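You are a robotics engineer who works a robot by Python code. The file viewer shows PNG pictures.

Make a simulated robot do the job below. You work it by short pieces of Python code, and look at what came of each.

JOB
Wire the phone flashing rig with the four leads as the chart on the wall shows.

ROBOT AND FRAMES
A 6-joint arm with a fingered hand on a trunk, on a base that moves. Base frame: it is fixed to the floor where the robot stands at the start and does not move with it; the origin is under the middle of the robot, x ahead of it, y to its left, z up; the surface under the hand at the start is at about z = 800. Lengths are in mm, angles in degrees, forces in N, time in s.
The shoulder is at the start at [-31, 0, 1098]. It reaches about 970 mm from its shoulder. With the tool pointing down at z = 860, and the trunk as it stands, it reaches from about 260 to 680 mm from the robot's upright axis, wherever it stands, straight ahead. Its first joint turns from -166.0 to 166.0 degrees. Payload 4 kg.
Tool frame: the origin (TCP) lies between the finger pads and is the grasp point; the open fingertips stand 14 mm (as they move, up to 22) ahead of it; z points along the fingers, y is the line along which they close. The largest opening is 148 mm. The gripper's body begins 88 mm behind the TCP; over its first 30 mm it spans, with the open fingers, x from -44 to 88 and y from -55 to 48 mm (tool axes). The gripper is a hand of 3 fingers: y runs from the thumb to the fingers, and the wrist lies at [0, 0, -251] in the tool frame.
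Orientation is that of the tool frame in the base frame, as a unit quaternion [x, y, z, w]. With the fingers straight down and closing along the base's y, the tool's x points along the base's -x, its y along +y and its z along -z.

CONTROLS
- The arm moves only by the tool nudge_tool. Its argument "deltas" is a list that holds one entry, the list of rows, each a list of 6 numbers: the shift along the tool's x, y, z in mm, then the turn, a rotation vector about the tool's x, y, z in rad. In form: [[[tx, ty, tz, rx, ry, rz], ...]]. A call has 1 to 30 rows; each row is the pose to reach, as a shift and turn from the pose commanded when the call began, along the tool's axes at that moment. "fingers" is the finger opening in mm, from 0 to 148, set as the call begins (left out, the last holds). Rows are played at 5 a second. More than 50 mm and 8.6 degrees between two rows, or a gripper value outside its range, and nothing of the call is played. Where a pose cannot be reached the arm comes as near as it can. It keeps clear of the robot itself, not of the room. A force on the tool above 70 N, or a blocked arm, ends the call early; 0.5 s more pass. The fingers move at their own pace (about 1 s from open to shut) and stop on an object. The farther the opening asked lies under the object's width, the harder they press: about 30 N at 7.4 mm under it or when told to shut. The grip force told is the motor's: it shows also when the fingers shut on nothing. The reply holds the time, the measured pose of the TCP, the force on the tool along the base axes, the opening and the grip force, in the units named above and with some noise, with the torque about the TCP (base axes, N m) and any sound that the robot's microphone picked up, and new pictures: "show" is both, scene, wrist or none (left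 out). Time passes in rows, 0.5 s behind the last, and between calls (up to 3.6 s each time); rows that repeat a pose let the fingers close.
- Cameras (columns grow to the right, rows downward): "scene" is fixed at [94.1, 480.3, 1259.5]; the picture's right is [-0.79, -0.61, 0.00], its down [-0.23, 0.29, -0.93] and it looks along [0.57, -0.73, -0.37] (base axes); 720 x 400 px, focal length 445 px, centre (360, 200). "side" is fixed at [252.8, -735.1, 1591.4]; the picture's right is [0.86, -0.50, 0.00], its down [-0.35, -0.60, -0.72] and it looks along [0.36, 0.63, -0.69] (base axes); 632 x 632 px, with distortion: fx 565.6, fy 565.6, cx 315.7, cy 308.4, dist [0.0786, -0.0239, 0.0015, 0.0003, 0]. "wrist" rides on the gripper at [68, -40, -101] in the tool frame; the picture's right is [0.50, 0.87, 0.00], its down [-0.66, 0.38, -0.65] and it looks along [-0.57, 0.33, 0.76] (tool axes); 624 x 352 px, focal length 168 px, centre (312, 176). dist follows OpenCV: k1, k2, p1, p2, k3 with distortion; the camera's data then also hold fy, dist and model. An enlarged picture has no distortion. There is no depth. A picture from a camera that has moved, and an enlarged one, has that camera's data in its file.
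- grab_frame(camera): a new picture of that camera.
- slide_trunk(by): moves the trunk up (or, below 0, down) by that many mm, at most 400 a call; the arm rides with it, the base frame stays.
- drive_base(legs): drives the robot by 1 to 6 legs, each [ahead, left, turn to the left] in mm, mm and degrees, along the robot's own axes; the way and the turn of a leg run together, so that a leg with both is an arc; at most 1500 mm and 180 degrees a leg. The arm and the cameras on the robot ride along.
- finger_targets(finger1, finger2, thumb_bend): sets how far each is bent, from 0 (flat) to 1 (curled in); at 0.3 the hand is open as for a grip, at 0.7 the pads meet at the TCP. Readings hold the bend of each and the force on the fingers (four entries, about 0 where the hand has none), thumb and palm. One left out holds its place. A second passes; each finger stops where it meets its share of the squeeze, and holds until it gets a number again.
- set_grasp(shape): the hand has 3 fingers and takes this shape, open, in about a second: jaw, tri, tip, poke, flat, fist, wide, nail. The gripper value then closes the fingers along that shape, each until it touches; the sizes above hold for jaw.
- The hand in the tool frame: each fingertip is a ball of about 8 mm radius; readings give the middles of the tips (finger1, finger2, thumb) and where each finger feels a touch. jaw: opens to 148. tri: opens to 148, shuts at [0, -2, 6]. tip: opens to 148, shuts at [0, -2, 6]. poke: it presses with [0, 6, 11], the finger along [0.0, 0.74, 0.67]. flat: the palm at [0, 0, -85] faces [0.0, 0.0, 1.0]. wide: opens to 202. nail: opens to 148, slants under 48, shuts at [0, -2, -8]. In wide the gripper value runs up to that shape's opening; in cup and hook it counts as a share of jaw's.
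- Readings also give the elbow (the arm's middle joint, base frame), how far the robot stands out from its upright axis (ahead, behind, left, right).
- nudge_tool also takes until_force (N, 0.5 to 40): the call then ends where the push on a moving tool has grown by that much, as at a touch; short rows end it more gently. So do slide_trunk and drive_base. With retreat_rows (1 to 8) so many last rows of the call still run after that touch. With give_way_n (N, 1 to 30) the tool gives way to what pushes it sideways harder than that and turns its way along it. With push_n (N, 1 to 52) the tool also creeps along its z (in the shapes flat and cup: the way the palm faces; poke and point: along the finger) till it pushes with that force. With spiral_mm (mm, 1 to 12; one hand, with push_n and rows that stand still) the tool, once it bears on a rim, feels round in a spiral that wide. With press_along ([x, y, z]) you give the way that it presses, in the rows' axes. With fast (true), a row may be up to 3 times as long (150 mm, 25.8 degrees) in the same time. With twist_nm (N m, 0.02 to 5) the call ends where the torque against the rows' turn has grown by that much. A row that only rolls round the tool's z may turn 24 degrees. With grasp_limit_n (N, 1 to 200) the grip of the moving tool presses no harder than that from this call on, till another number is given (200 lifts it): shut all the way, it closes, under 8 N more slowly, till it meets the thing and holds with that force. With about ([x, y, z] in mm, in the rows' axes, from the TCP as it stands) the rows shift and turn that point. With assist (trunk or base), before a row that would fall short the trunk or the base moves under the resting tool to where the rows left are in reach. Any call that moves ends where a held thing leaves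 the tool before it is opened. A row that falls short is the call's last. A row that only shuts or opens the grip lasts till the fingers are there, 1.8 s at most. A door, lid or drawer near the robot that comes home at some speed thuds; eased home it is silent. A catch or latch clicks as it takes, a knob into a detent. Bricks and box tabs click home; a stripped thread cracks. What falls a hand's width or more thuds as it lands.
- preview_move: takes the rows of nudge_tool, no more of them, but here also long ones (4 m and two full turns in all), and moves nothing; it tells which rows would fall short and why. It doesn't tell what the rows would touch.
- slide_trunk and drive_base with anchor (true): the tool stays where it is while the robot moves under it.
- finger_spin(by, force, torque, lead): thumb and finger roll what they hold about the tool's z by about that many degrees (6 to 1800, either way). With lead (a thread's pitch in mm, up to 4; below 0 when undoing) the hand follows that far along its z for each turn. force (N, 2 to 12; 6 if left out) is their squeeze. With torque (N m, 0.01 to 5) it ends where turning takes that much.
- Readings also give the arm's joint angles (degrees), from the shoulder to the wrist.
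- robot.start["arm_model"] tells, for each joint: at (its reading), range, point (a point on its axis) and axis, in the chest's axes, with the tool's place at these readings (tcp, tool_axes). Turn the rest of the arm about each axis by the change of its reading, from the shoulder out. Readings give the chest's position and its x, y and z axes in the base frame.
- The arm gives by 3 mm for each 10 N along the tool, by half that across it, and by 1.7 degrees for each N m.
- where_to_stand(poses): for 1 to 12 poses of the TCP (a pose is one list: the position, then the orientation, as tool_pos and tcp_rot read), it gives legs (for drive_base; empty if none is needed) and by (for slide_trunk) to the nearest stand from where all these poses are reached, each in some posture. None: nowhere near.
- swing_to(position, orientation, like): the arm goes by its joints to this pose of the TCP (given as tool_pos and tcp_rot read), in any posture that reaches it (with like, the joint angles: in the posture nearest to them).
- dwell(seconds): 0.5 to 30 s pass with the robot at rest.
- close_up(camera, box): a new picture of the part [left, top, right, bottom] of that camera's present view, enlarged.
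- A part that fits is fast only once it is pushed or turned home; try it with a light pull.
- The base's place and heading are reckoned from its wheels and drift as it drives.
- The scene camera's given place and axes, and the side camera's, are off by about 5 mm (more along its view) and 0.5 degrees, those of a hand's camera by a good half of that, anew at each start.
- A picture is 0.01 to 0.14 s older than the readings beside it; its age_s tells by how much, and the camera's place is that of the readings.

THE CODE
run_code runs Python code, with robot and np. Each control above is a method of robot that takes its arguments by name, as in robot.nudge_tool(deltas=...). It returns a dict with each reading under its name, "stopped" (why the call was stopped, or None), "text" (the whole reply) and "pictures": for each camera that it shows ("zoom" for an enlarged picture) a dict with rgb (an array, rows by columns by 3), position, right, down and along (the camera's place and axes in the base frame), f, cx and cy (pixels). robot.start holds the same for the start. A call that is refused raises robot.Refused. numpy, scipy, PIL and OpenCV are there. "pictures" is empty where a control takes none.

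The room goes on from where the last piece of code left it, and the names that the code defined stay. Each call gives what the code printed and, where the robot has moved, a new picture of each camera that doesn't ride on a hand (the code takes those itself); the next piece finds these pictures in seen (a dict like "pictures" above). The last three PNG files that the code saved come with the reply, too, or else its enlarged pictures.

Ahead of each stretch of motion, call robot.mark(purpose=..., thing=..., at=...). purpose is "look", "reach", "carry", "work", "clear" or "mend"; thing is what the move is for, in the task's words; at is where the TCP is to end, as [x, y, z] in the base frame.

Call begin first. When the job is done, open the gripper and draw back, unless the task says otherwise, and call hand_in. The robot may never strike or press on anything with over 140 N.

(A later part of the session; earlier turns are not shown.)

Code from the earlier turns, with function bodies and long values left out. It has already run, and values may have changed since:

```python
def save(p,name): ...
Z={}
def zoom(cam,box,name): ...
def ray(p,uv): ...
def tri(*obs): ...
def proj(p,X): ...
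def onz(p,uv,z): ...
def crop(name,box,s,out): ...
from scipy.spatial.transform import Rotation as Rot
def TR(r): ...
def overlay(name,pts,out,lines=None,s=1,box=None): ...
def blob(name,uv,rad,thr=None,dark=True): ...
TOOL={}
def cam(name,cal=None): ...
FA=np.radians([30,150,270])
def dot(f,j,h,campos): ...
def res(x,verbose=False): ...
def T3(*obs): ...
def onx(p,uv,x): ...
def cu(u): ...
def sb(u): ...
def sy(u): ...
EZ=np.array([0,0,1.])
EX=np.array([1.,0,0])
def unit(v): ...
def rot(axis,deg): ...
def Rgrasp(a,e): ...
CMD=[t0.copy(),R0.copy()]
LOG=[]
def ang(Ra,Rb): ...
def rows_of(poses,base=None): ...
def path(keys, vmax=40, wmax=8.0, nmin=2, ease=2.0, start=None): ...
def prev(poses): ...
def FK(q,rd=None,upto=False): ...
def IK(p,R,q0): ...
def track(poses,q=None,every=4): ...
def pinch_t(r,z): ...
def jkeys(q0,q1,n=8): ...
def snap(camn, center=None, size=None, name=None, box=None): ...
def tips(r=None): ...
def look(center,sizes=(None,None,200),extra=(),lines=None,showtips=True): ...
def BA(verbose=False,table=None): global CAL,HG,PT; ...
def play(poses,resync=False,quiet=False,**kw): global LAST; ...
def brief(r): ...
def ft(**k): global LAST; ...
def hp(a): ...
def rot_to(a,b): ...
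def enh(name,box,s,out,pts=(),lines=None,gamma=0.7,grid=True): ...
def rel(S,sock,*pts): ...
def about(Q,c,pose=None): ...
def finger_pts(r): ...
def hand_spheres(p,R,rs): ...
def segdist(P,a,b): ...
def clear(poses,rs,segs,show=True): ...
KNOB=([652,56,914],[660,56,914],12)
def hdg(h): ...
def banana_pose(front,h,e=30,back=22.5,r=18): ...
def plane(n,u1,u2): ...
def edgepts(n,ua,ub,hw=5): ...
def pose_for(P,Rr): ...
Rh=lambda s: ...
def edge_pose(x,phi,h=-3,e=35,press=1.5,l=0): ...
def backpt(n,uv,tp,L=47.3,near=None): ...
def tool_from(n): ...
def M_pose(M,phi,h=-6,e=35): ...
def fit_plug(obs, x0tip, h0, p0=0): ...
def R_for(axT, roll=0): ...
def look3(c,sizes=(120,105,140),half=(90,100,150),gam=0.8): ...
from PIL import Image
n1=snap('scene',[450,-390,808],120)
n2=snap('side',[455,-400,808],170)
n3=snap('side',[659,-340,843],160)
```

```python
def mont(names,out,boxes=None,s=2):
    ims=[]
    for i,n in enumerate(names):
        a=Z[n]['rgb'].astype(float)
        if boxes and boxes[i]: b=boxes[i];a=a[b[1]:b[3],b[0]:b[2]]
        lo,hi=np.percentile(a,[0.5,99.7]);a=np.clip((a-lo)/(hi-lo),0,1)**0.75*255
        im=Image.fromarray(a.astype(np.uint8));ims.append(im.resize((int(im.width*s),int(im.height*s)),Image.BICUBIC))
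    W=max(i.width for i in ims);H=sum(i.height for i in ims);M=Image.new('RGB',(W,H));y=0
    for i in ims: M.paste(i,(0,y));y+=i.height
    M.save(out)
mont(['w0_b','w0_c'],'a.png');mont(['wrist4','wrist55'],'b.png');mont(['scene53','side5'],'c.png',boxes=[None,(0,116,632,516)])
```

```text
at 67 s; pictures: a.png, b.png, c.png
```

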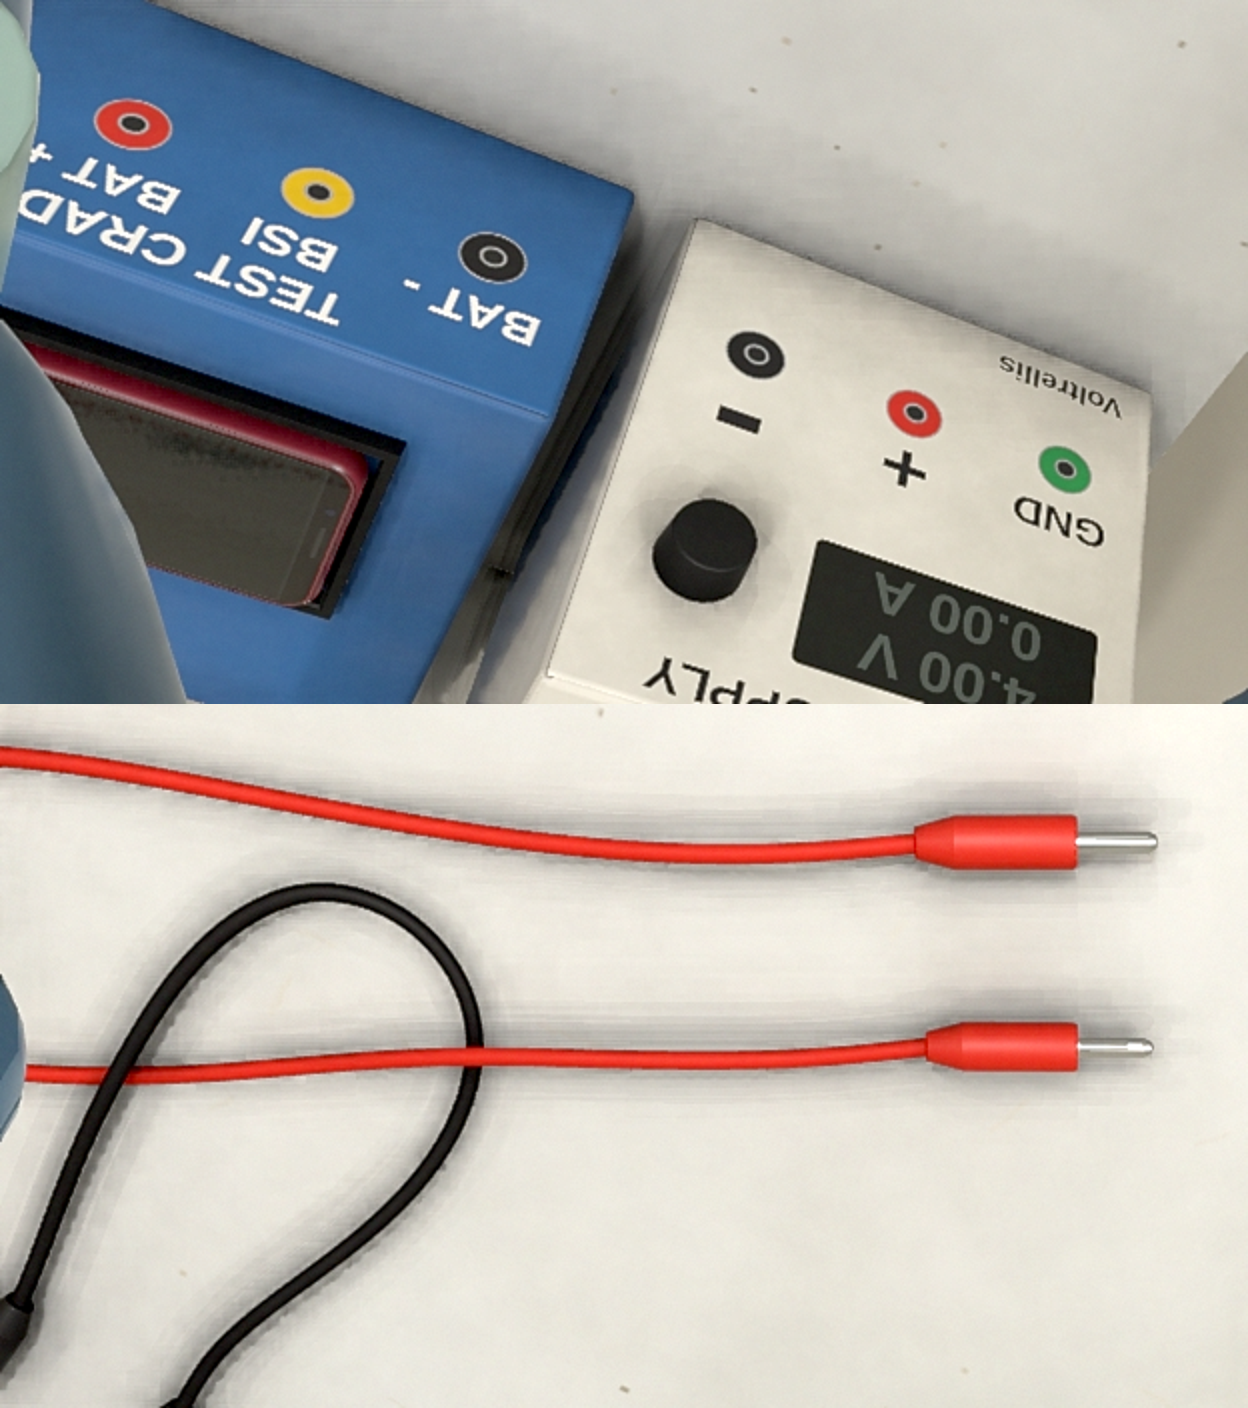

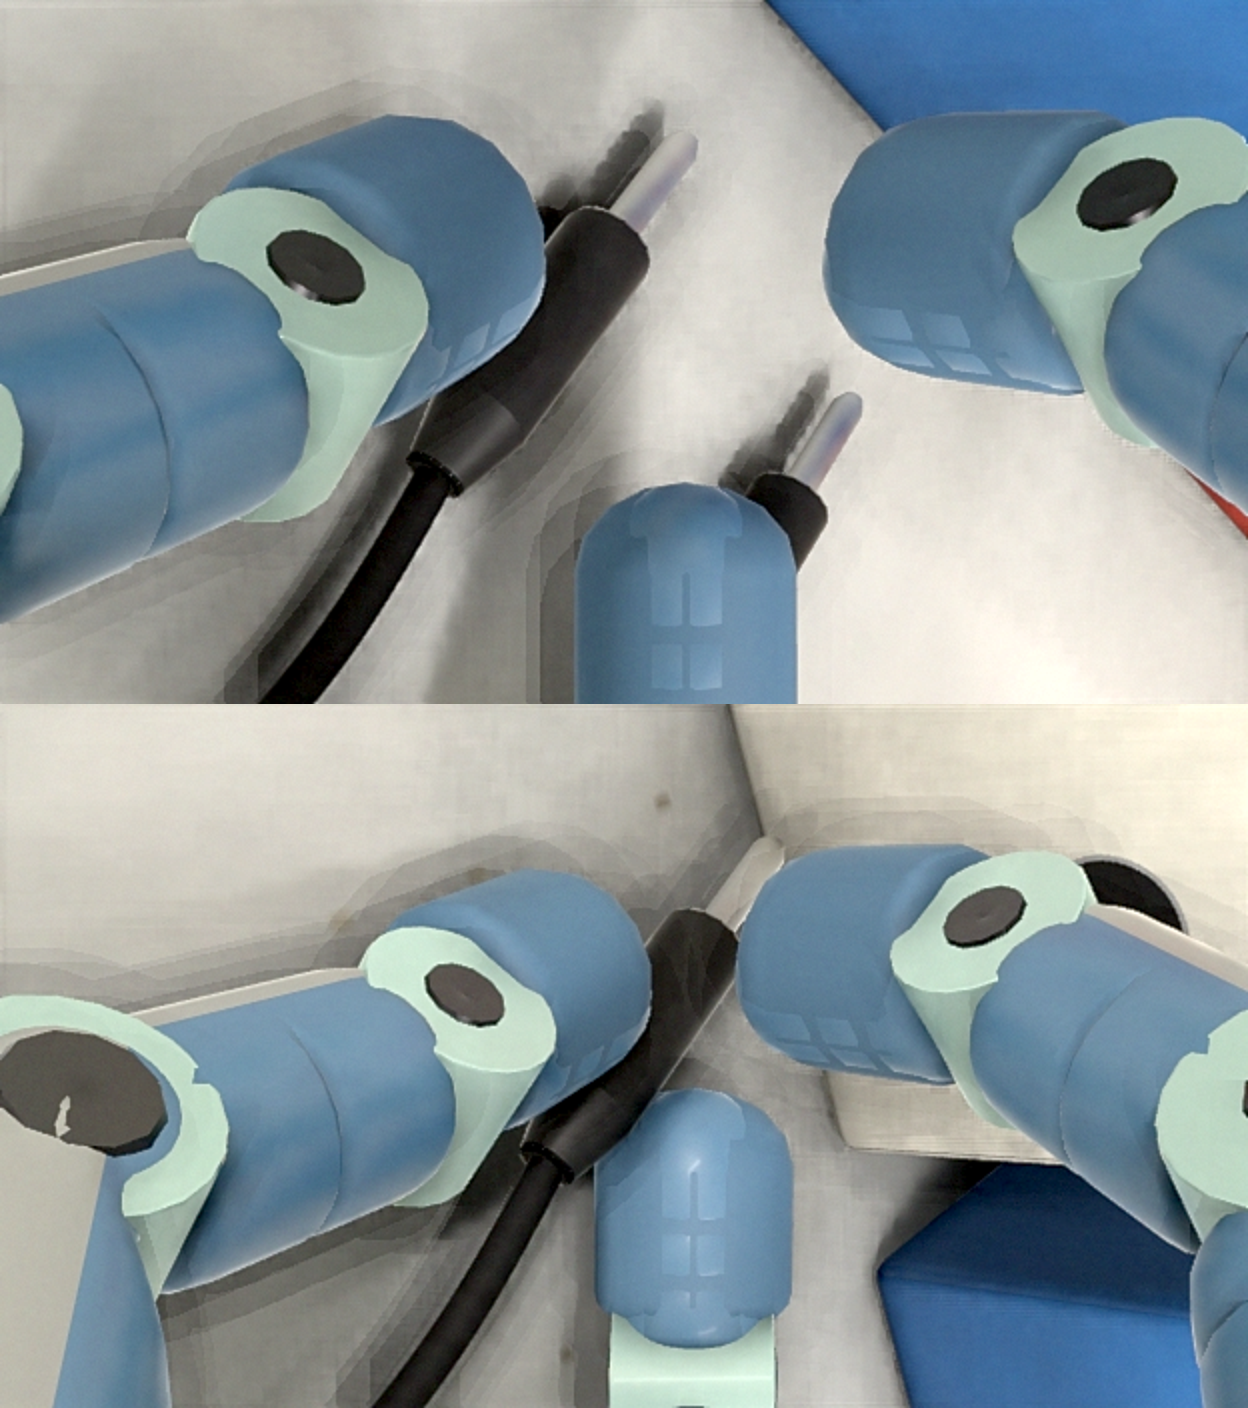

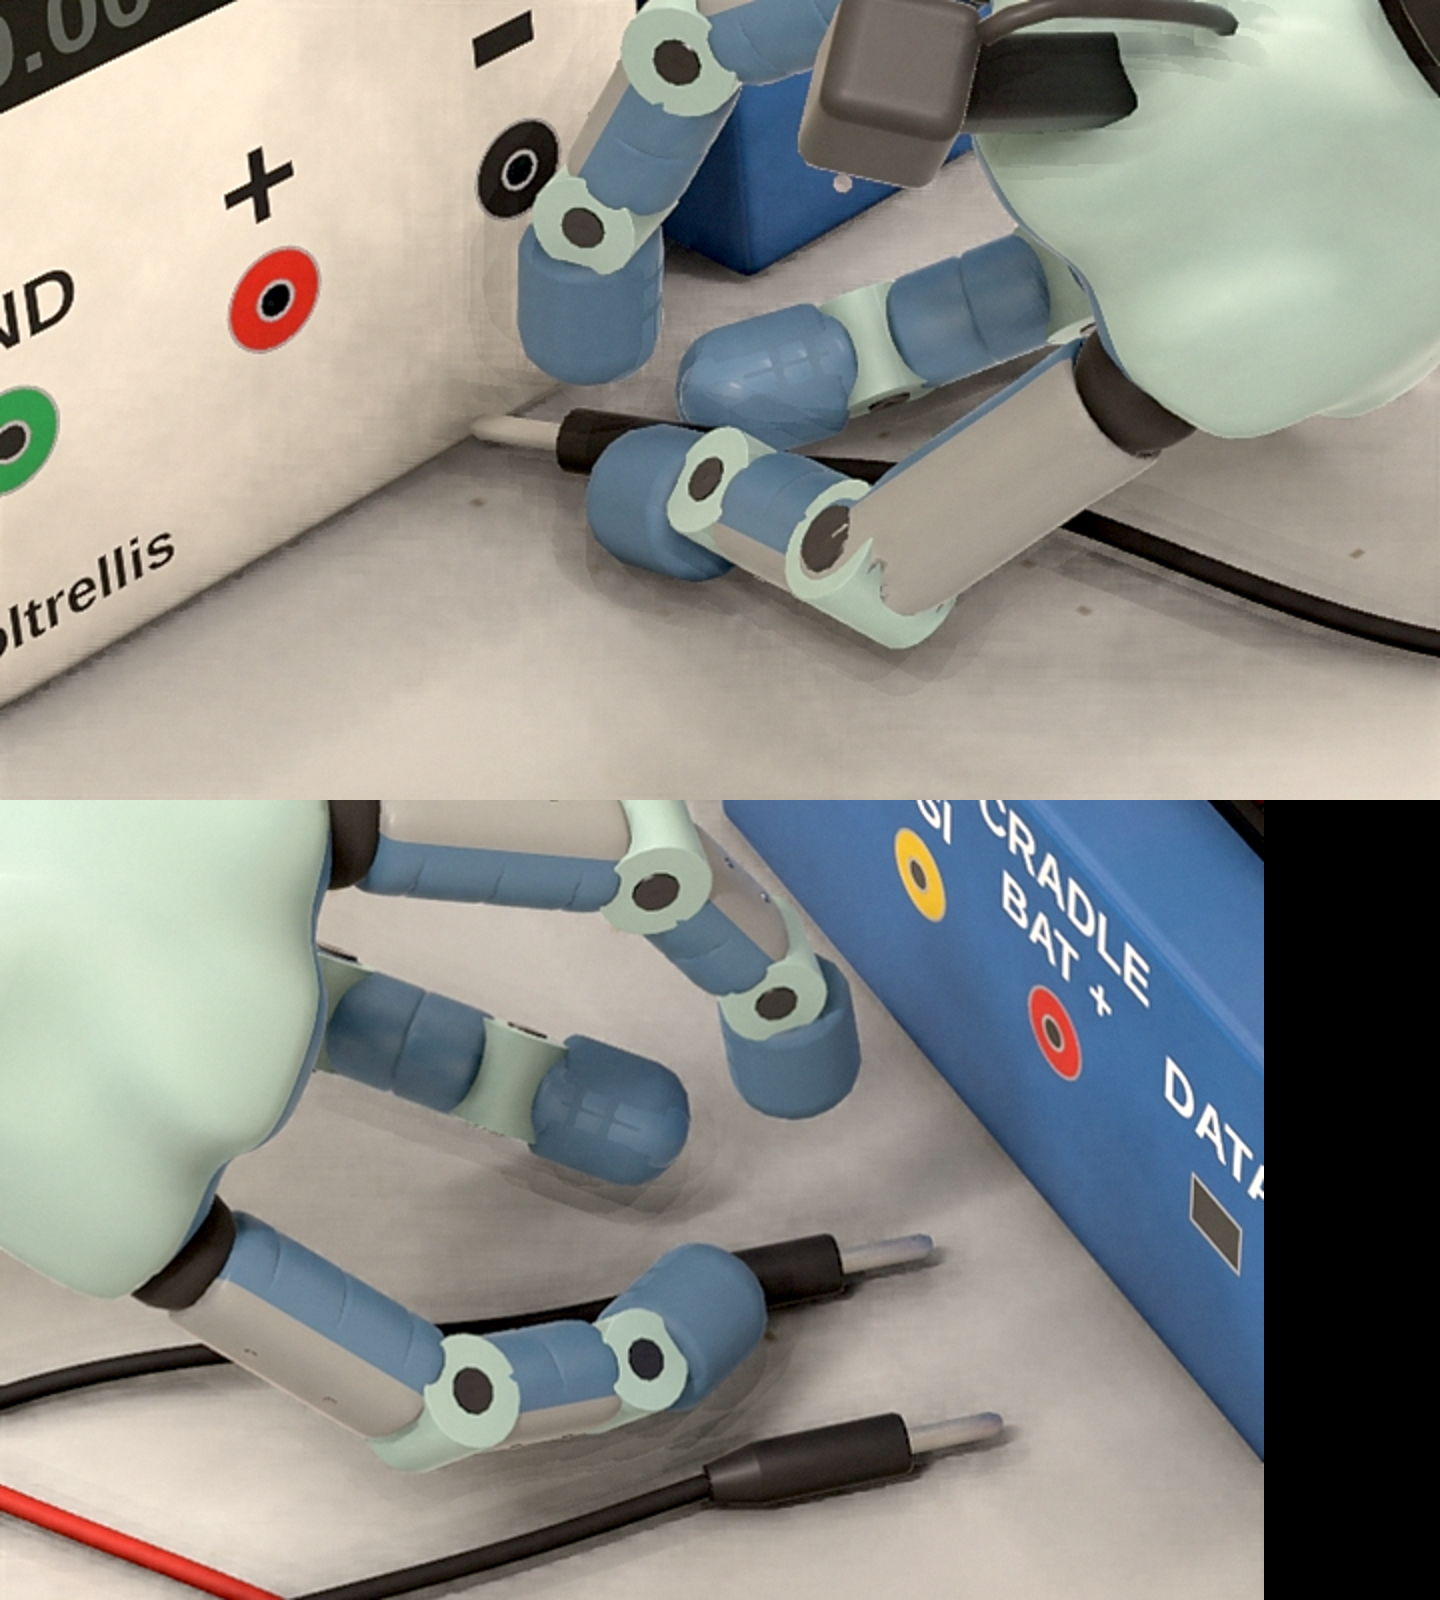

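```python
for i,r in enumerate(LOG):
    t,R=TR(r);tc=r.get('touch')
    print(i,r['time'],'pos',t.round(1),'e %.0f'%-hp(R[:,2])[1],'F',r['ft_force'],'ff',[r['finger forces'][k] for k in (0,1,4)],'b',r['bend'],'tips',r['fingertips'],'touch',tc,'tz',[None if not c else round((t+R@np.array(c))[2],1) for c in tc],(r['stopped'] or '')[:30])
```

```text
Traceback (most recent call last):
  File "code80", line 3, in <module>
    print(i,r['time'],'pos',t.round(1),'e %.0f'%-hp(R[:,2])[1],'F',r['ft_force'],'ff',[r['finger forces'][k] for k in (0,1,4)],'b',r['bend'],'tips',r['fingertips'],'touch',tc,'tz',[None if not c else round((t+R@np.array(c))[2],1) for c in tc],(r['stopped'] or '')[:30])
                                                                                                                                                                                                                                               ^^
TypeError: 'NoneType' object is not iterable
at 67 s; pictures: none, as the robot has not moved
```

```python
for i,r in enumerate(LOG):
    t,R=TR(r);tc=r.get('touch') or []
    print(i,r['time'],t.round(1),'e%.0f'%-hp(R[:,2])[1],'F',r['ft_force'],[r['finger forces'][k] for k in (0,1,4)],r['bend'],r['fingertips'],'touch',tc,'tz',[None if not c else float(round((t+R@np.array(c))[2],1)) for c in tc],(r['stopped'] or '')[:20])
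```

```text
] stopped in row 10: t
2 9.2 [603.5 -84.1 818. ] e35 F [-0.5, 0.0, 0.9] [0.0, 0.1, 0.0] [0.72, 0.69, 0.68] [[3.7, 2.2, 5.3], [-7.6, 6.1, 6.3], [0.3, -10.0, 4.9]] touch [] tz [] 
3 10.8 [601.8 -82.9 825.9] e35 F [-0.4, -0.2, -0.5] [0.1, 0.0, 0.0] [0.72, 0.71, 0.69] [[4.2, 2.0, 3.5], [-6.2, 3.2, 4.3], [-0.5, -7.4, 4.4]] touch [] tz [] stopped in row 3: th
4 13.6 [608.1 -85.4 819.9] e35 F [0.0, -0.2, 1.1] [0.1, 0.0, 2.1] [0.65, 0.65, 0.65] [[15.0, 8.6, 5.9], [-15.8, 9.5, 6.3], [0.9, -16.4, 6.4]] touch [None, None, [-4.2, -19.0, 14.1]] tz [None, None, 801.0] stopped in row 11: t
5 15.4 [607.3 -84.2 818.1] e35 F [-0.3, 0.5, 1.6] [0.0, 2.9, 3.5] [0.71, 0.7, 0.67] [[7.4, 4.4, 3.1], [-8.3, 5.7, 3.8], [0.1, -10.0, 4.1]] touch [None, [-7.1, 0.6, 6.6], [-4.1, -6.9, 6.2]] tz [None, 809.4, 808.9] 
6 17.3 [608.4 -83.5 817.9] e35 F [0.1, 0.4, 10.0] [0.1, 3.9, 6.2] [0.65, 0.66, 0.65] [[13.8, 8.0, 5.6], [-14.1, 9.9, 5.3], [0.1, -16.8, 5.6]] touch [None, [-21.1, 9.6, 10.4], [-5.6, -17.6, 15.6]] tz [None, 800.2, 798.2] 
7 18.2 [607.9 -81.8 815. ] e35 F [-1.0, 0.5, 4.2] [0.0, 2.1, 4.5] [0.66, 0.68, 0.67] [[13.1, 7.7, 6.3], [-9.9, 8.9, 3.9], [0.0, -11.0, 4.5]] touch [None, [-8.8, 2.5, 5.1], [-4.6, -9.5, 11.0]] tz [None, 806.6, 801.7] 
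8 18.9 [608.2 -82.3 814.7] e35 F [-0.2, 0.9, 2.0] [0.0, 2.8, 4.7] [0.66, 0.68, 0.68] [[13.1, 7.7, 6.3], [-9.9, 8.9, 3.9], [-0.4, -10.4, 4.4]] touch [None, [-8.0, 2.7, 5.1], [-4.6, -7.1, 9.2]] tz [None, 807.0, 803.4] 
9 19.8 [608.4 -83.9 815.9] e35 F [-0.3, -0.4, 0.1] [0.1, 9.9, 10.9] [0.66, 0.69, 0.71] [[13.1, 7.7, 6.3], [-6.2, 10.6, 3.7], [-0.1, -3.2, 1.5]] touch [None, [-8.0, 6.7, 9.0], [-4.5, -2.3, 7.5]] tz [None, 807.5, 807.4] 
10 20.7 [606.1 -82.4 829.9] e35 F [-0.6, 0.7, -0.5] [0.0, 9.6, 10.3] [0.66, 0.69, 0.71] [[13.1, 7.7, 6.3], [-6.2, 10.6, 3.7], [-0.1, -3.2, 1.5]] touch [None, [-7.5, 5.6, 8.4], [-5.4, -1.9, 7.3]] tz [None, 821.7, 821.1] 
11 23.1 [621.8  60.1 851.9] e37 F [1.1, 0.8, -1.1] [0.0, 9.4, 9.8] [0.66, 0.69, 0.71] [[13.1, 7.7, 6.3], [-6.2, 10.6, 3.7], [-0.1, -3.2, 1.5]] touch [None, [-7.5, 5.5, 10.1], [-5.5, -2.4, 8.9]] tz [None, 839.7, 842.2] 
12 26.6 [637.8  58.8 853.2] e40 F [-0.7, -1.2, -1.1] [0.0, 0.0, 0.0] [0.66, 0.7, 0.73] [[12.6, 7.9, 6.0], [-8.1, 6.8, 2.8], [0.4, 1.8, -1.8]] touch [] tz [] stopped in row 14: t
13 27.4 [625.   59.5 861.5] e40 F [-1.2, -0.4, 0.7] [0.1, 0.0, 0.1] [0.66, 0.7, 0.73] [[12.6, 7.9, 6.0], [-8.5, 6.8, 2.8], [0.4, 1.8, -1.8]] touch [] tz [] 
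14 29.3 [624.1  64.9 844.4] e20 F [0.1, -0.1, -0.7] [0.0, 0.0, 0.0] [0.62, 0.62, 0.62] [[20.1, 11.1, 6.7], [-20.0, 12.2, 6.5], [0.4, -23.0, 6.1]] touch [] tz [] 
15 31.2 [624.2  56.  826.4] e30 F [-0.2, 0.1, 0.6] [0.0, 0.0, 0.0] [0.65, 0.64, 0.65] [[16.5, 9.3, 6.0], [-16.2, 9.9, 5.7], [0.4, -17.4, 6.9]] touch [] tz [] 
16 32.6 [623.4  56.9 818.4] e30 F [-0.1, 0.1, 4.1] [0.1, 2.7, 1.7] [0.65, 0.65, 0.64] [[16.5, 9.3, 6.0], [-14.3, 9.7, 5.4], [-0.2, -16.9, 6.6]] touch [None, [-34.7, 15.3, -3.2], [-4.8, -18.4, 15.3]] tz [None, 799.7, 799.6] 
17 33.5 [623.2  57.  816.7] e30 F [0.5, 0.4, 1.1] [0.0, 0.0, 0.0] [0.67, 0.72, 0.71] [[12.2, 7.2, 6.0], [-2.9, 6.2, 0.9], [0.4, -2.9, 2.2]] touch [] tz [] 
18 34.9 [625.7  59.7 817.7] e35 F [0.3, 0.5, 6.6] [0.0, 2.1, 4.9] [0.64, 0.65, 0.65] [[15.6, 9.1, 5.8], [-13.5, 9.4, 4.7], [0.0, -16.9, 4.8]] touch [None, [-21.2, 9.7, 11.7], [-5.4, -18.4, 15.2]] tz [None, 799.2, 798.1] 
19 36.2 [625.8  57.9 816.8] e35 F [0.3, -0.8, 2.5] [0.1, 0.6, 2.2] [0.66, 0.67, 0.67] [[13.1, 8.7, 5.6], [-12.5, 8.2, 3.0], [-0.2, -12.4, 5.7]] touch [None, [-16.0, 4.5, 7.2], [-5.1, -11.8, 12.8]] tz [None, 802.8, 801.3] 
20 36.9 [624.9  57.6 815.9] e35 F [-0.6, 1.2, 2.1] [0.0, 2.7, 4.4] [0.66, 0.68, 0.68] [[13.2, 6.4, 6.7], [-10.3, 7.5, 3.4], [0.6, -10.0, 5.5]] touch [None, [-9.0, 2.4, 4.9], [-4.5, -7.7, 9.2]] tz [None, 807.5, 804.4] 
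21 37.8 [626.4  57.7 815.3] e35 F [-0.5, -0.3, 0.8] [0.0, 5.6, 5.3] [0.66, 0.68, 0.68] [[13.2, 6.4, 6.7], [-9.6, 9.4, 3.7], [-0.4, -7.2, 3.3]] touch [None, [-9.0, 3.5, 5.1], [-3.8, -3.0, 4.6]] tz [None, 807.2, 808.8] 
22 40.3 [586.5 181.3 821.3] e35 F [1.1, -0.4, 1.0] [0.0, 0.0, 0.0] [0.66, 0.71, 0.72] [[13.2, 6.4, 6.7], [-7.3, 7.0, 2.6], [-0.7, -4.0, 2.3]] touch [] tz [] stopped in row 9: th
23 41.1 [585.7 178.  826.8] e35 F [0.7, 0.3, -0.8] [0.1, 0.0, 0.0] [0.66, 0.71, 0.69] [[13.2, 6.4, 6.7], [-6.8, 6.3, 1.5], [-0.7, -4.0, 2.3]] touch [] tz [] 
24 42.2 [588.9 172.5 822.1] e35 F [0.2, -0.7, 0.4] [0.0, 0.0, 0.1] [0.64, 0.65, 0.64] [[16.7, 9.4, 6.8], [-16.0, 8.3, 6.4], [-0.1, -19.5, 5.5]] touch [] tz [] 
25 43.6 [587.2 171.6 818. ] e35 F [-1.7, 1.9, 10.6] [0.0, 2.7, 6.8] [0.64, 0.65, 0.64] [[16.7, 9.4, 6.8], [-14.6, 10.3, 4.7], [-1.0, -17.5, 5.1]] touch [None, [-21.9, 8.9, 11.0], [-5.4, -18.1, 13.7]] tz [None, 799.1, 799.4] 
26 44.5 [585.6 171.1 816.9] e35 F [-1.6, -0.5, 4.9] [0.0, 1.0, 5.1] [0.66, 0.68, 0.67] [[12.6, 7.4, 6.6], [-12.0, 7.7, 4.1], [0.1, -12.1, 5.3]] touch [None, [-33.0, 13.1, -3.9], [-5.1, -13.5, 13.8]] tz [None, 800.1, 800.2] 
27 48.0 [590.4 194.5 807.8] e24 F [-0.6, 1.2, 4.7] [0.0, 4.7, 3.8] [0.66, 0.67, 0.7] [[12.6, 7.4, 6.6], [-11.4, 11.6, 3.8], [-0.6, -7.3, 6.0]] touch [None, [-8.6, 6.2, 4.7], [-4.2, -4.8, 9.5]] tz [None, 809.2, 798.7] stopped in row 15: t
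28 49.7 [591.1 196.8 804. ] e20 F [-0.5, -1.3, 3.5] [0.0, 4.5, 2.1] [0.66, 0.66, 0.7] [[12.6, 7.4, 6.6], [-11.4, 13.5, 3.7], [-0.2, -7.1, 7.3]] touch [None, [-9.4, 6.8, 3.9], [-1.1, -2.6, 8.3]] tz [None, 807.2, 798.6] stopped in row 6: th
29 51.0 [591.5 196.9 803.6] e19 F [-1.2, -0.4, 3.5] [0.0, 4.3, 2.0] [0.66, 0.66, 0.7] [[12.6, 7.4, 6.6], [-11.4, 13.5, 3.7], [-0.2, -7.1, 7.3]] touch [None, [-9.2, 7.9, 4.7], [-2.7, -0.8, 7.1]] tz [None, 807.6, 800.0] stopped in row 4: th
30 52.4 [593.8 197.7 804.6] e19 F [-1.3, -0.7, 2.5] [0.0, 3.8, 1.6] [0.66, 0.66, 0.7] [[12.6, 7.4, 6.6], [-11.7, 14.4, 3.9], [-0.1, -5.8, 7.4]] touch [None, [-8.8, 8.4, 4.5], [-2.1, -0.4, 7.5]] tz [None, 809.2, 801.4] stopped in row 5: th
31 53.7 [591.7 195.7 802.6] e19 F [0.4, -0.3, 1.5] [0.4, 0.2, 0.0] [0.66, 0.64, 0.7] [[12.6, 7.4, 6.6], [-16.0, 16.1, 3.9], [0.2, -7.5, 5.0]] touch [[11.3, 8.1, 14.6], [-12.2, 8.6, 3.3], None] tz [807.5, 807.1, None] 
32 54.6 [598.5 191.4 804.7] e24 F [-1.1, 0.6, 4.0] [1.0, 3.2, 0.7] [0.66, 0.66, 0.66] [[13.4, 7.5, 5.6], [-13.2, 8.7, 6.8], [-0.2, -14.8, 6.4]] touch [[9.0, 4.7, 10.3], [-14.4, 3.7, 14.5], [-5.5, -13.9, 10.1]] tz [806.1, 800.1, 787.3] 
33 56.1 [598.6 197.6 808.8] e24 F [-0.3, 0.1, -1.0] [4.5, 5.2, 6.0] [0.67, 0.68, 0.7] [[12.0, 6.9, 4.8], [-9.3, 7.2, 5.0], [0.3, -7.2, 6.0]] touch [[7.3, 4.1, 8.0], [-5.4, 5.5, 4.9], [0.8, -3.0, 5.7]] tz [810.3, 811.0, 803.9] 
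34 59.3 [604.9  56.4 840.7] e31 F [0.4, 0.1, -0.8] [4.3, 4.6, 5.8] [0.67, 0.68, 0.7] [[11.8, 6.7, 6.3], [-9.3, 7.2, 5.0], [0.3, -7.2, 6.0]] touch [[7.3, 3.5, 7.9], [-5.5, 5.1, 3.3], [1.6, -2.5, 7.0]] tz [842.8, 834.2, 838.5] 
35 60.3 [616.6  61.1 843.9] e26 F [-0.4, -0.1, 0.1] [8.6, 8.9, 10.3] [0.68, 0.69, 0.7] [[10.4, 6.9, 5.2], [-8.4, 6.8, 5.5], [0.3, -7.2, 6.0]] touch [[7.4, 3.8, 6.8], [-4.2, 3.9, 2.7], [0.7, -2.0, 5.8]] tz [847.5, 838.9, 842.0] 
36 62.5 [626.1  61.3 843.4] e21 F [-0.5, -0.1, 0.6] [14.2, 12.5, 15.8] [0.68, 0.69, 0.7] [[11.0, 5.8, 5.5], [-9.2, 6.9, 4.0], [0.3, -7.4, 4.7]] touch [[7.6, 3.9, 5.4], [-4.0, 4.1, 3.7], [1.1, -2.5, 4.7]] tz [848.5, 838.3, 842.8] stopped in row 8: th
37 63.8 [630.1  61.5 843. ] e21 F [-5.0, -0.1, 0.4] [15.0, 13.6, 16.3] [0.68, 0.69, 0.7] [[11.0, 5.8, 5.5], [-7.8, 6.1, 4.7], [0.3, -7.4, 4.7]] touch [[7.2, 4.1, 6.3], [-4.4, 4.7, 2.9], [1.1, -2.3, 5.6]] tz [847.4, 837.8, 842.1] 
38 65.7 [638.   62.4 842.6] e21 F [-12.8, 0.1, 0.6] [17.0, 14.7, 17.9] [0.68, 0.69, 0.69] [[10.8, 6.2, 3.1], [-8.5, 5.5, 4.6], [0.3, -7.4, 4.7]] touch [[6.9, 4.5, 5.8], [-4.9, 4.5, 3.1], [0.6, -1.8, 5.0]] tz [846.9, 836.8, 841.4] 
39 67.2 [636.1  62.4 843. ] e21 F [3.3, -0.6, -0.4] [12.1, 12.0, 13.2] [0.68, 0.69, 0.7] [[11.8, 5.5, 4.7], [-7.6, 7.0, 5.0], [0.3, -7.4, 4.7]] touch [[6.9, 4.2, 6.8], [-4.4, 4.0, 2.1], [1.1, -2.0, 5.0]] tz [846.9, 838.1, 842.3]
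at 67 s; pictures: none, as the robot has not moved
```

```python
c=cam('side108')
tipB=onz(c,(391,280),805.7);frB=onz(c,(342,266),805.7);bkB=onz(c,(251,238),805.7)
print(tipB,frB,bkB,hp(tipB-bkB),np.linalg.norm(tipB-bkB))
print([onz(c,u,802.2) for u in [(240,252),(280,268),(320,296),(339,335)]])
print('holder',[onz(cam('side110'),u,z) for z in (884,892) for u in [(212,153),(395,356)]],'edge',[onx(cam('side110'),u,660) for u in [(128,142),(381,426)]])
n=snap('side',[500,-20,805],330);H,W=Z[n]['rgb'].shape[:2];enh(n,(0,0,W,H),2,'a.png',gamma=0.8);print(n)
n=snap('side',[580,-95,805],105);enh(n,(166,166,466,416),4,'b.png',gamma=0.7);print(n)
n=snap('scene',[580,-95,805],120);enh(n,(160,50,560,350),3,'c.png',gamma=0.7);print(n)
```

```text
[612.34 -93.88 805.7 ] [601.95 -80.77 805.7 ] [582.83 -55.37 805.7 ] [-52.53   0.  ] 48.51887239547592
[array([578.34, -56.04, 802.2 ]), array([586.04, -68.67, 802.2 ]), array([591.15, -85.7 , 802.2 ]), array([ 588.24, -103.19,  802.2 ])]
holder [array([685.47,  -8.79, 884.  ]), array([ 684.45, -143.25,  884.  ]), array([680.56, -16.97, 892.  ]), array([ 679.55, -149.92,  892.  ])] edge [array([660.  ,  14.55, 883.64]), array([ 660.  , -171.14,  884.25])]
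side114
side115
scene116
at 67 s; pictures: a.png, b.png, c.png
```

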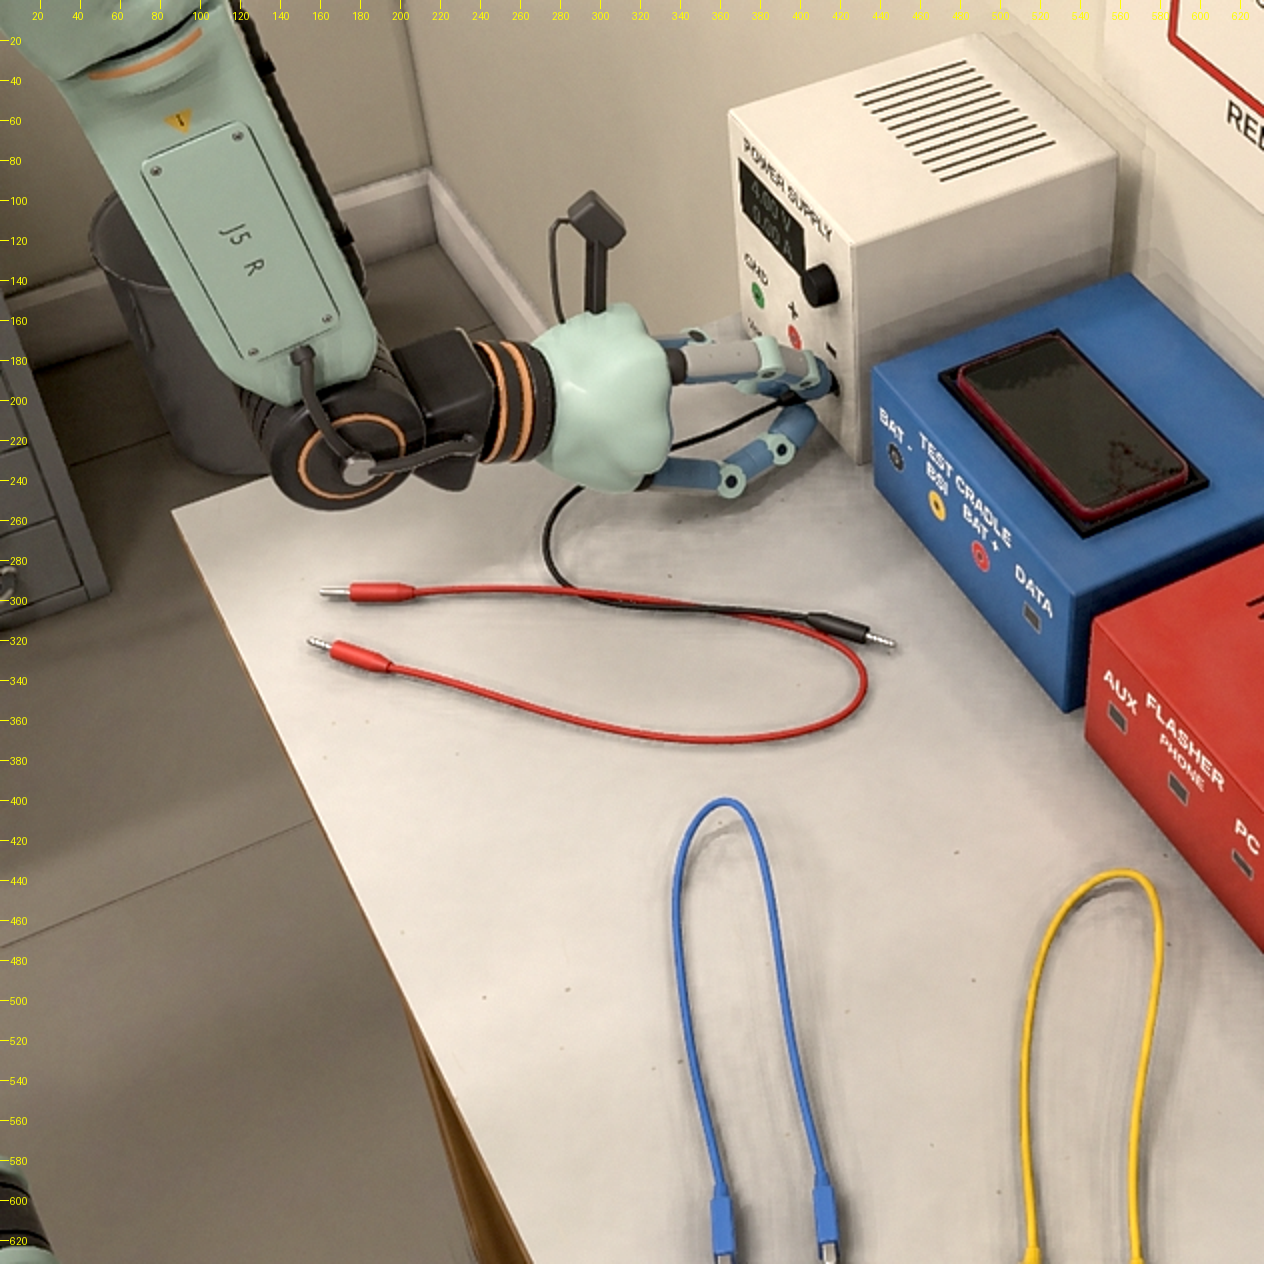

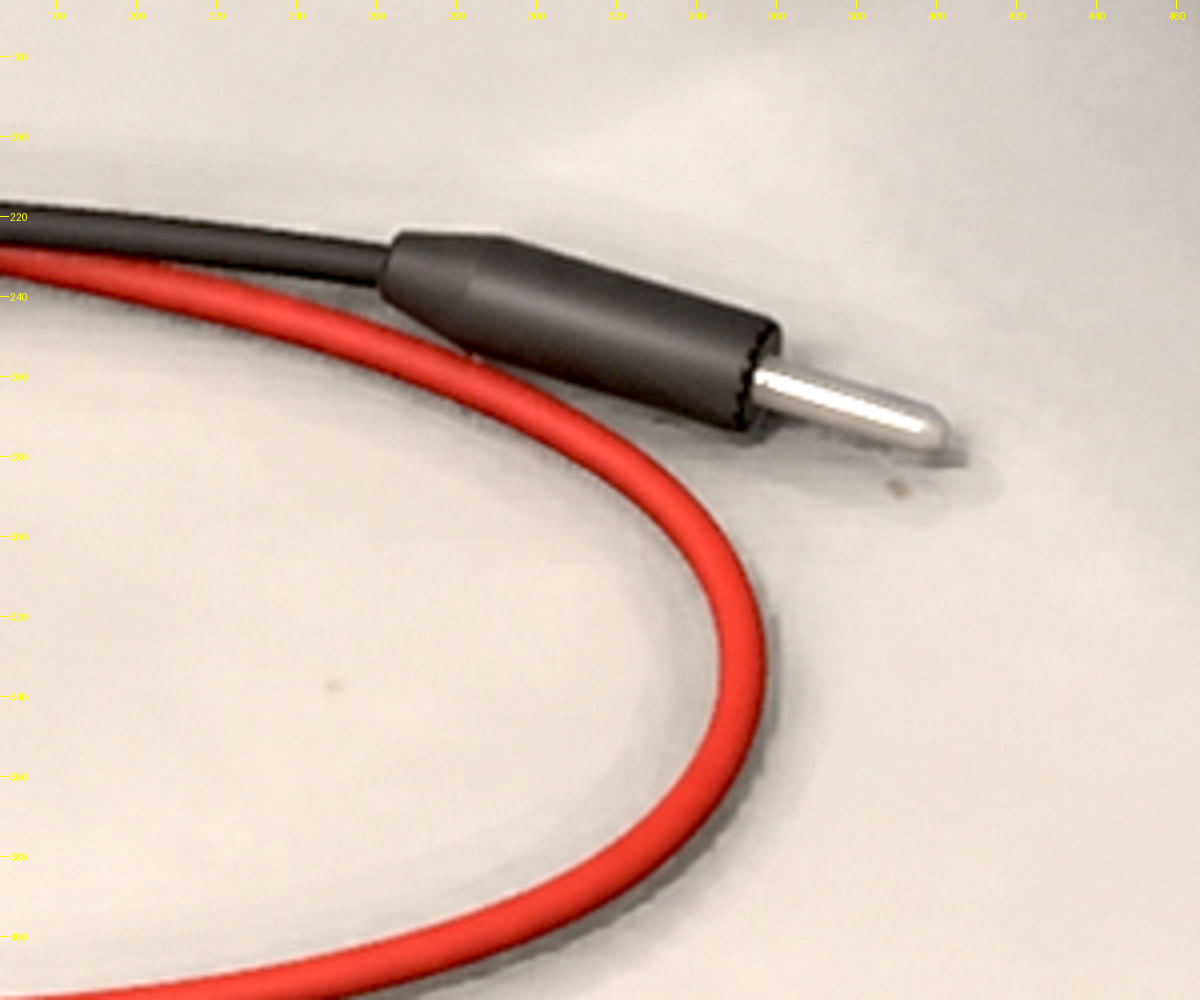

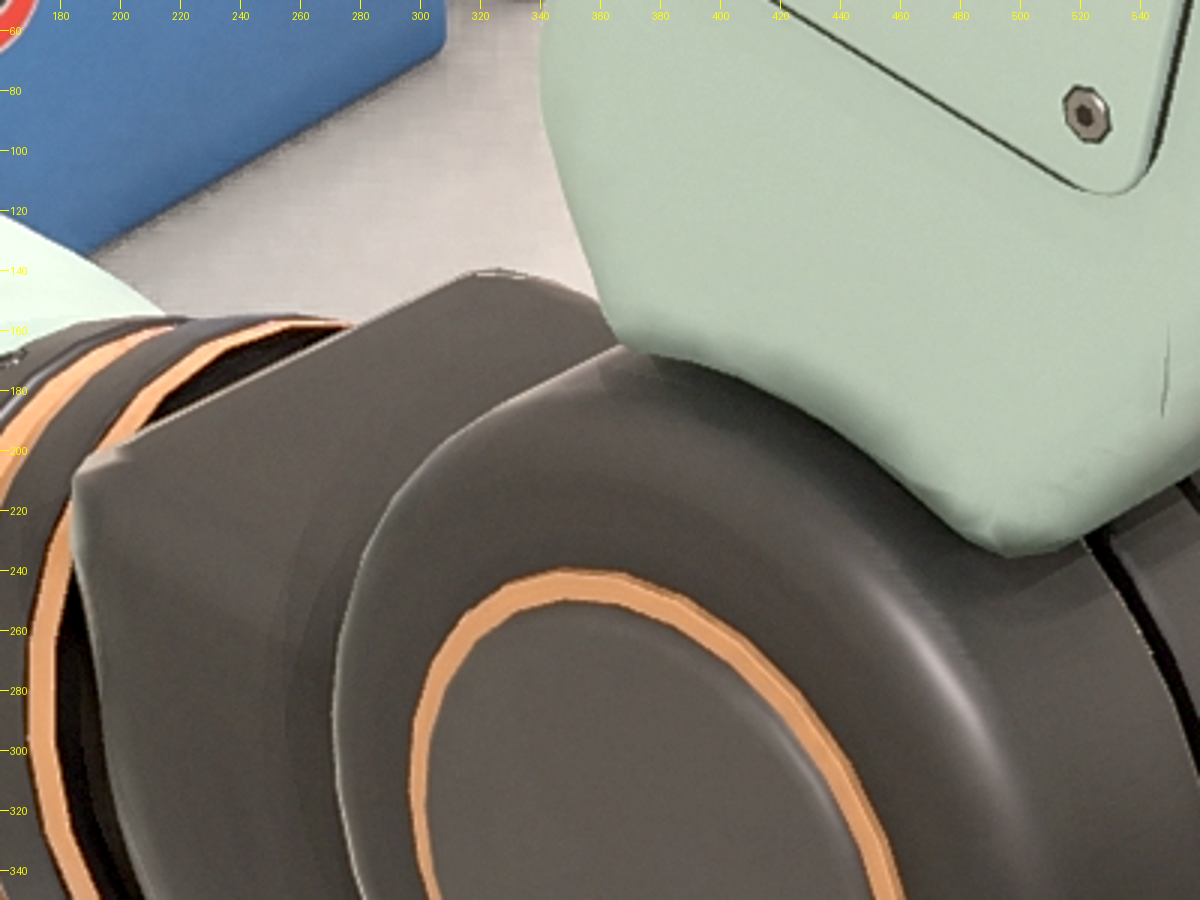

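```python
def resync(n=3):
    ps=[];Rs=[]
    for i in range(n):
        nm=snap('wrist');p,R=tool_from(nm);ps.append(p);Rs.append(R);del Z[nm]
    p=np.mean(ps,0);R=Rot.from_matrix(np.array(Rs)).mean().as_matrix()
    print('meas',p,'sd',np.std(ps,0),'vs CMD',p-CMD[0],'ang %.2f'%ang(R,CMD[1]));return p,R
p,R=resync()
CMD[0]=p-np.array([1.6,0,0]);CMD[1]=R
hB=-52.5
tO,RB,PB=banana_pose(frB,hB,e=35,back=15)
print(tO,PB)
p0,R0_=CMD
k1=(p0+np.array([-1,0,0]),R0_)
k2=(p0+np.array([-22,0,3]),R0_)
k3=(p0+np.array([-42,-6,34]),rot(EZ,-8)@Rot.from_matrix([R0_,Rgrasp(EX,30)]).mean().as_matrix())
k4=(tO+np.array([-10,32,48]),rot(EZ,10)@RB)
k5=(tO+np.array([0,0,17])-hdg(hB)*3,RB)
P=[k1]+path([k2,k3,k4,k5],vmax=32,wmax=7,start=k1)
print(len(P))
clear(P,[20,20,20],[KNOB,([636,58,842.8],[660,58,842.8],5.5),([628,58,842],[560,58,830],2)]);prev(P);track(P)
```

```text
meas [635.51  60.15 841.94] sd [0. 0. 0.] vs CMD [1.91 0.29 0.47] ang 0.24
[592.67 -69.3  820.01] [592.82 -68.87 809.2 ]
12
[632.91  60.15 841.94] [23.45  3.93  5.85  7.95  5.69]
[625.29  60.15 842.55] [27.35  4.46  7.42 15.56  6.3 ]
[607.53  60.   847.91] [34.76 15.51  2.06 33.13 12.94]
[597.01  57.74 865.87] [33.53 30.71  7.73 42.96 33.99]
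[591.58  53.69 875.94] [33.42 36.78 20.94 47.73 47.3 ]
[588.3   41.97 875.53] [40.09 34.88 21.33 50.94 48.84]
[585.64  21.28 874.38] [53.19 37.69 22.89 53.62 49.73]
[583.74  -3.66 872.41] [62.69 45.57 28.11 55.63 49.85]
[582.77 -28.12 869.53] [68.26 55.49 35.67 56.81 48.16]
[584.34 -48.66 860.51] [71.86 56.58 39.98 54.75 39.6 ]
[589.14 -62.46 842.97] [78.15 55.36 42.02 48.55 22.05]
[590.84 -66.92 837.01] [79.71 56.75 42.35 45.91 16.09]
every row is in reach
fingertips at the last pose, as now bent (base frame): [[599.0, -74.0, 846.0], [584.0, -73.0, 832.0], [597.0, -63.0, 833.0]]
0 [632.91  60.15 841.94] [ -8.26  49.05   0.   112.39  10.86 -59.62  87.96] 0.0
4 [591.58  53.69 875.94] [-11.97  40.01   0.   120.75  23.58 -55.24  69.18] 0.0
8 [582.77 -28.12 869.53] [-12.1   39.16   0.   111.77  64.31 -45.9   40.64] 0.0
11 [590.84 -66.92 837.01] [-10.4   46.15   0.   101.78  79.1  -48.45  33.71] 0.0
at 67 s; pictures: scene, side
```

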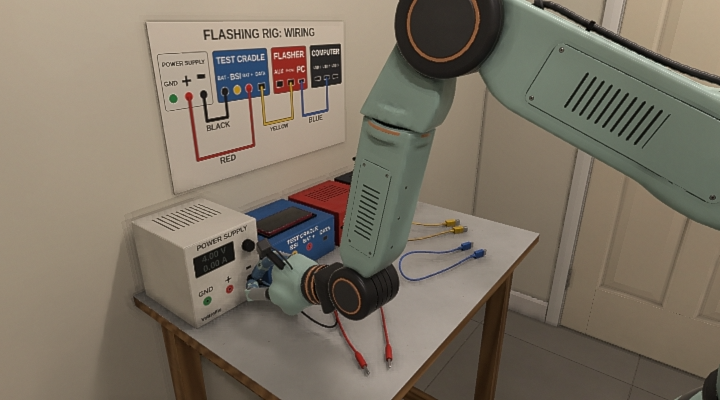

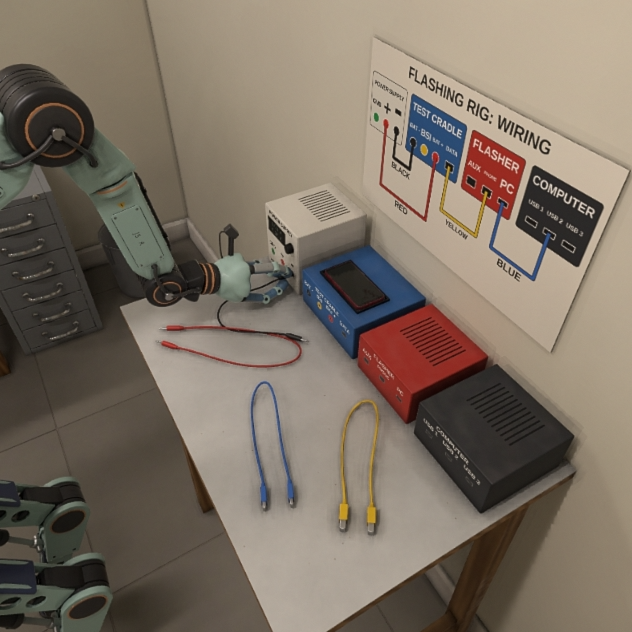

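```python
k3=(p0+np.array([-42,-4,32]),k3[1])
robot.mark(purpose='clear',thing='black lead, plug in the supply minus socket',at=list(map(float,k3[0])))
P=[k1]+path([k2,k3],vmax=26,wmax=7,start=k1,ease=1.5)
r=play(P,fingers=22)
if not r['stopped']:
    robot.mark(purpose='reach',thing='black lead, free plug',at=list(map(float,tO)))
    r=play(path([k4,k5],vmax=36,wmax=7.5))
p,R=resync(1)
ns=look3(PB+np.array([0,0,5]),sizes=(120,105,170),half=(110,130,200))
```

```text
t 69.4 stopped None pos [593.   58.8 874.7] err [1.09 2.65 0.76] angerr 0.14 F [0.8, -0.3, 0.0] T [-0.05, 0.01, 0.03] w 22.8 ff 0.0 [0.0, 0.0, 0.0, 0.0, 0.0, 0.0] bend [0.64, 0.64, 0.64] tips [[17.8, 9.2, 6.0], [-15.3, 10.3, 5.8], [-0.3, -19.0, 4.9]] q [-12.3, 40.4, 0.0, 120.3, 23.1, -55.3, 69.3]
t 71.4 stopped None pos [592.3 -65.5 838.8] err [1.46 1.42 1.79] angerr 0.34 F [-0.4, -0.3, 0.8] T [0.0, -0.03, 0.03] w 22.8 ff 0.0 [0.0, 0.0, 0.0, 0.0, 0.0, 0.1] bend [0.64, 0.64, 0.64] tips [[17.8, 9.2, 6.0], [-15.3, 10.3, 5.8], [-0.3, -19.0, 4.9]] q [-10.5, 46.0, 0.0, 101.3, 80.0, -48.2, 32.5]
meas [590.43 -68.53 839.54] sd [0. 0. 0.] vs CMD [-0.41 -1.61  2.53] ang 0.41
['scene121', 'side122', 'wrist123'] [590.43 -68.53 839.54]
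at 71 s; pictures: scene, side, a.png, b.png, c.png
```

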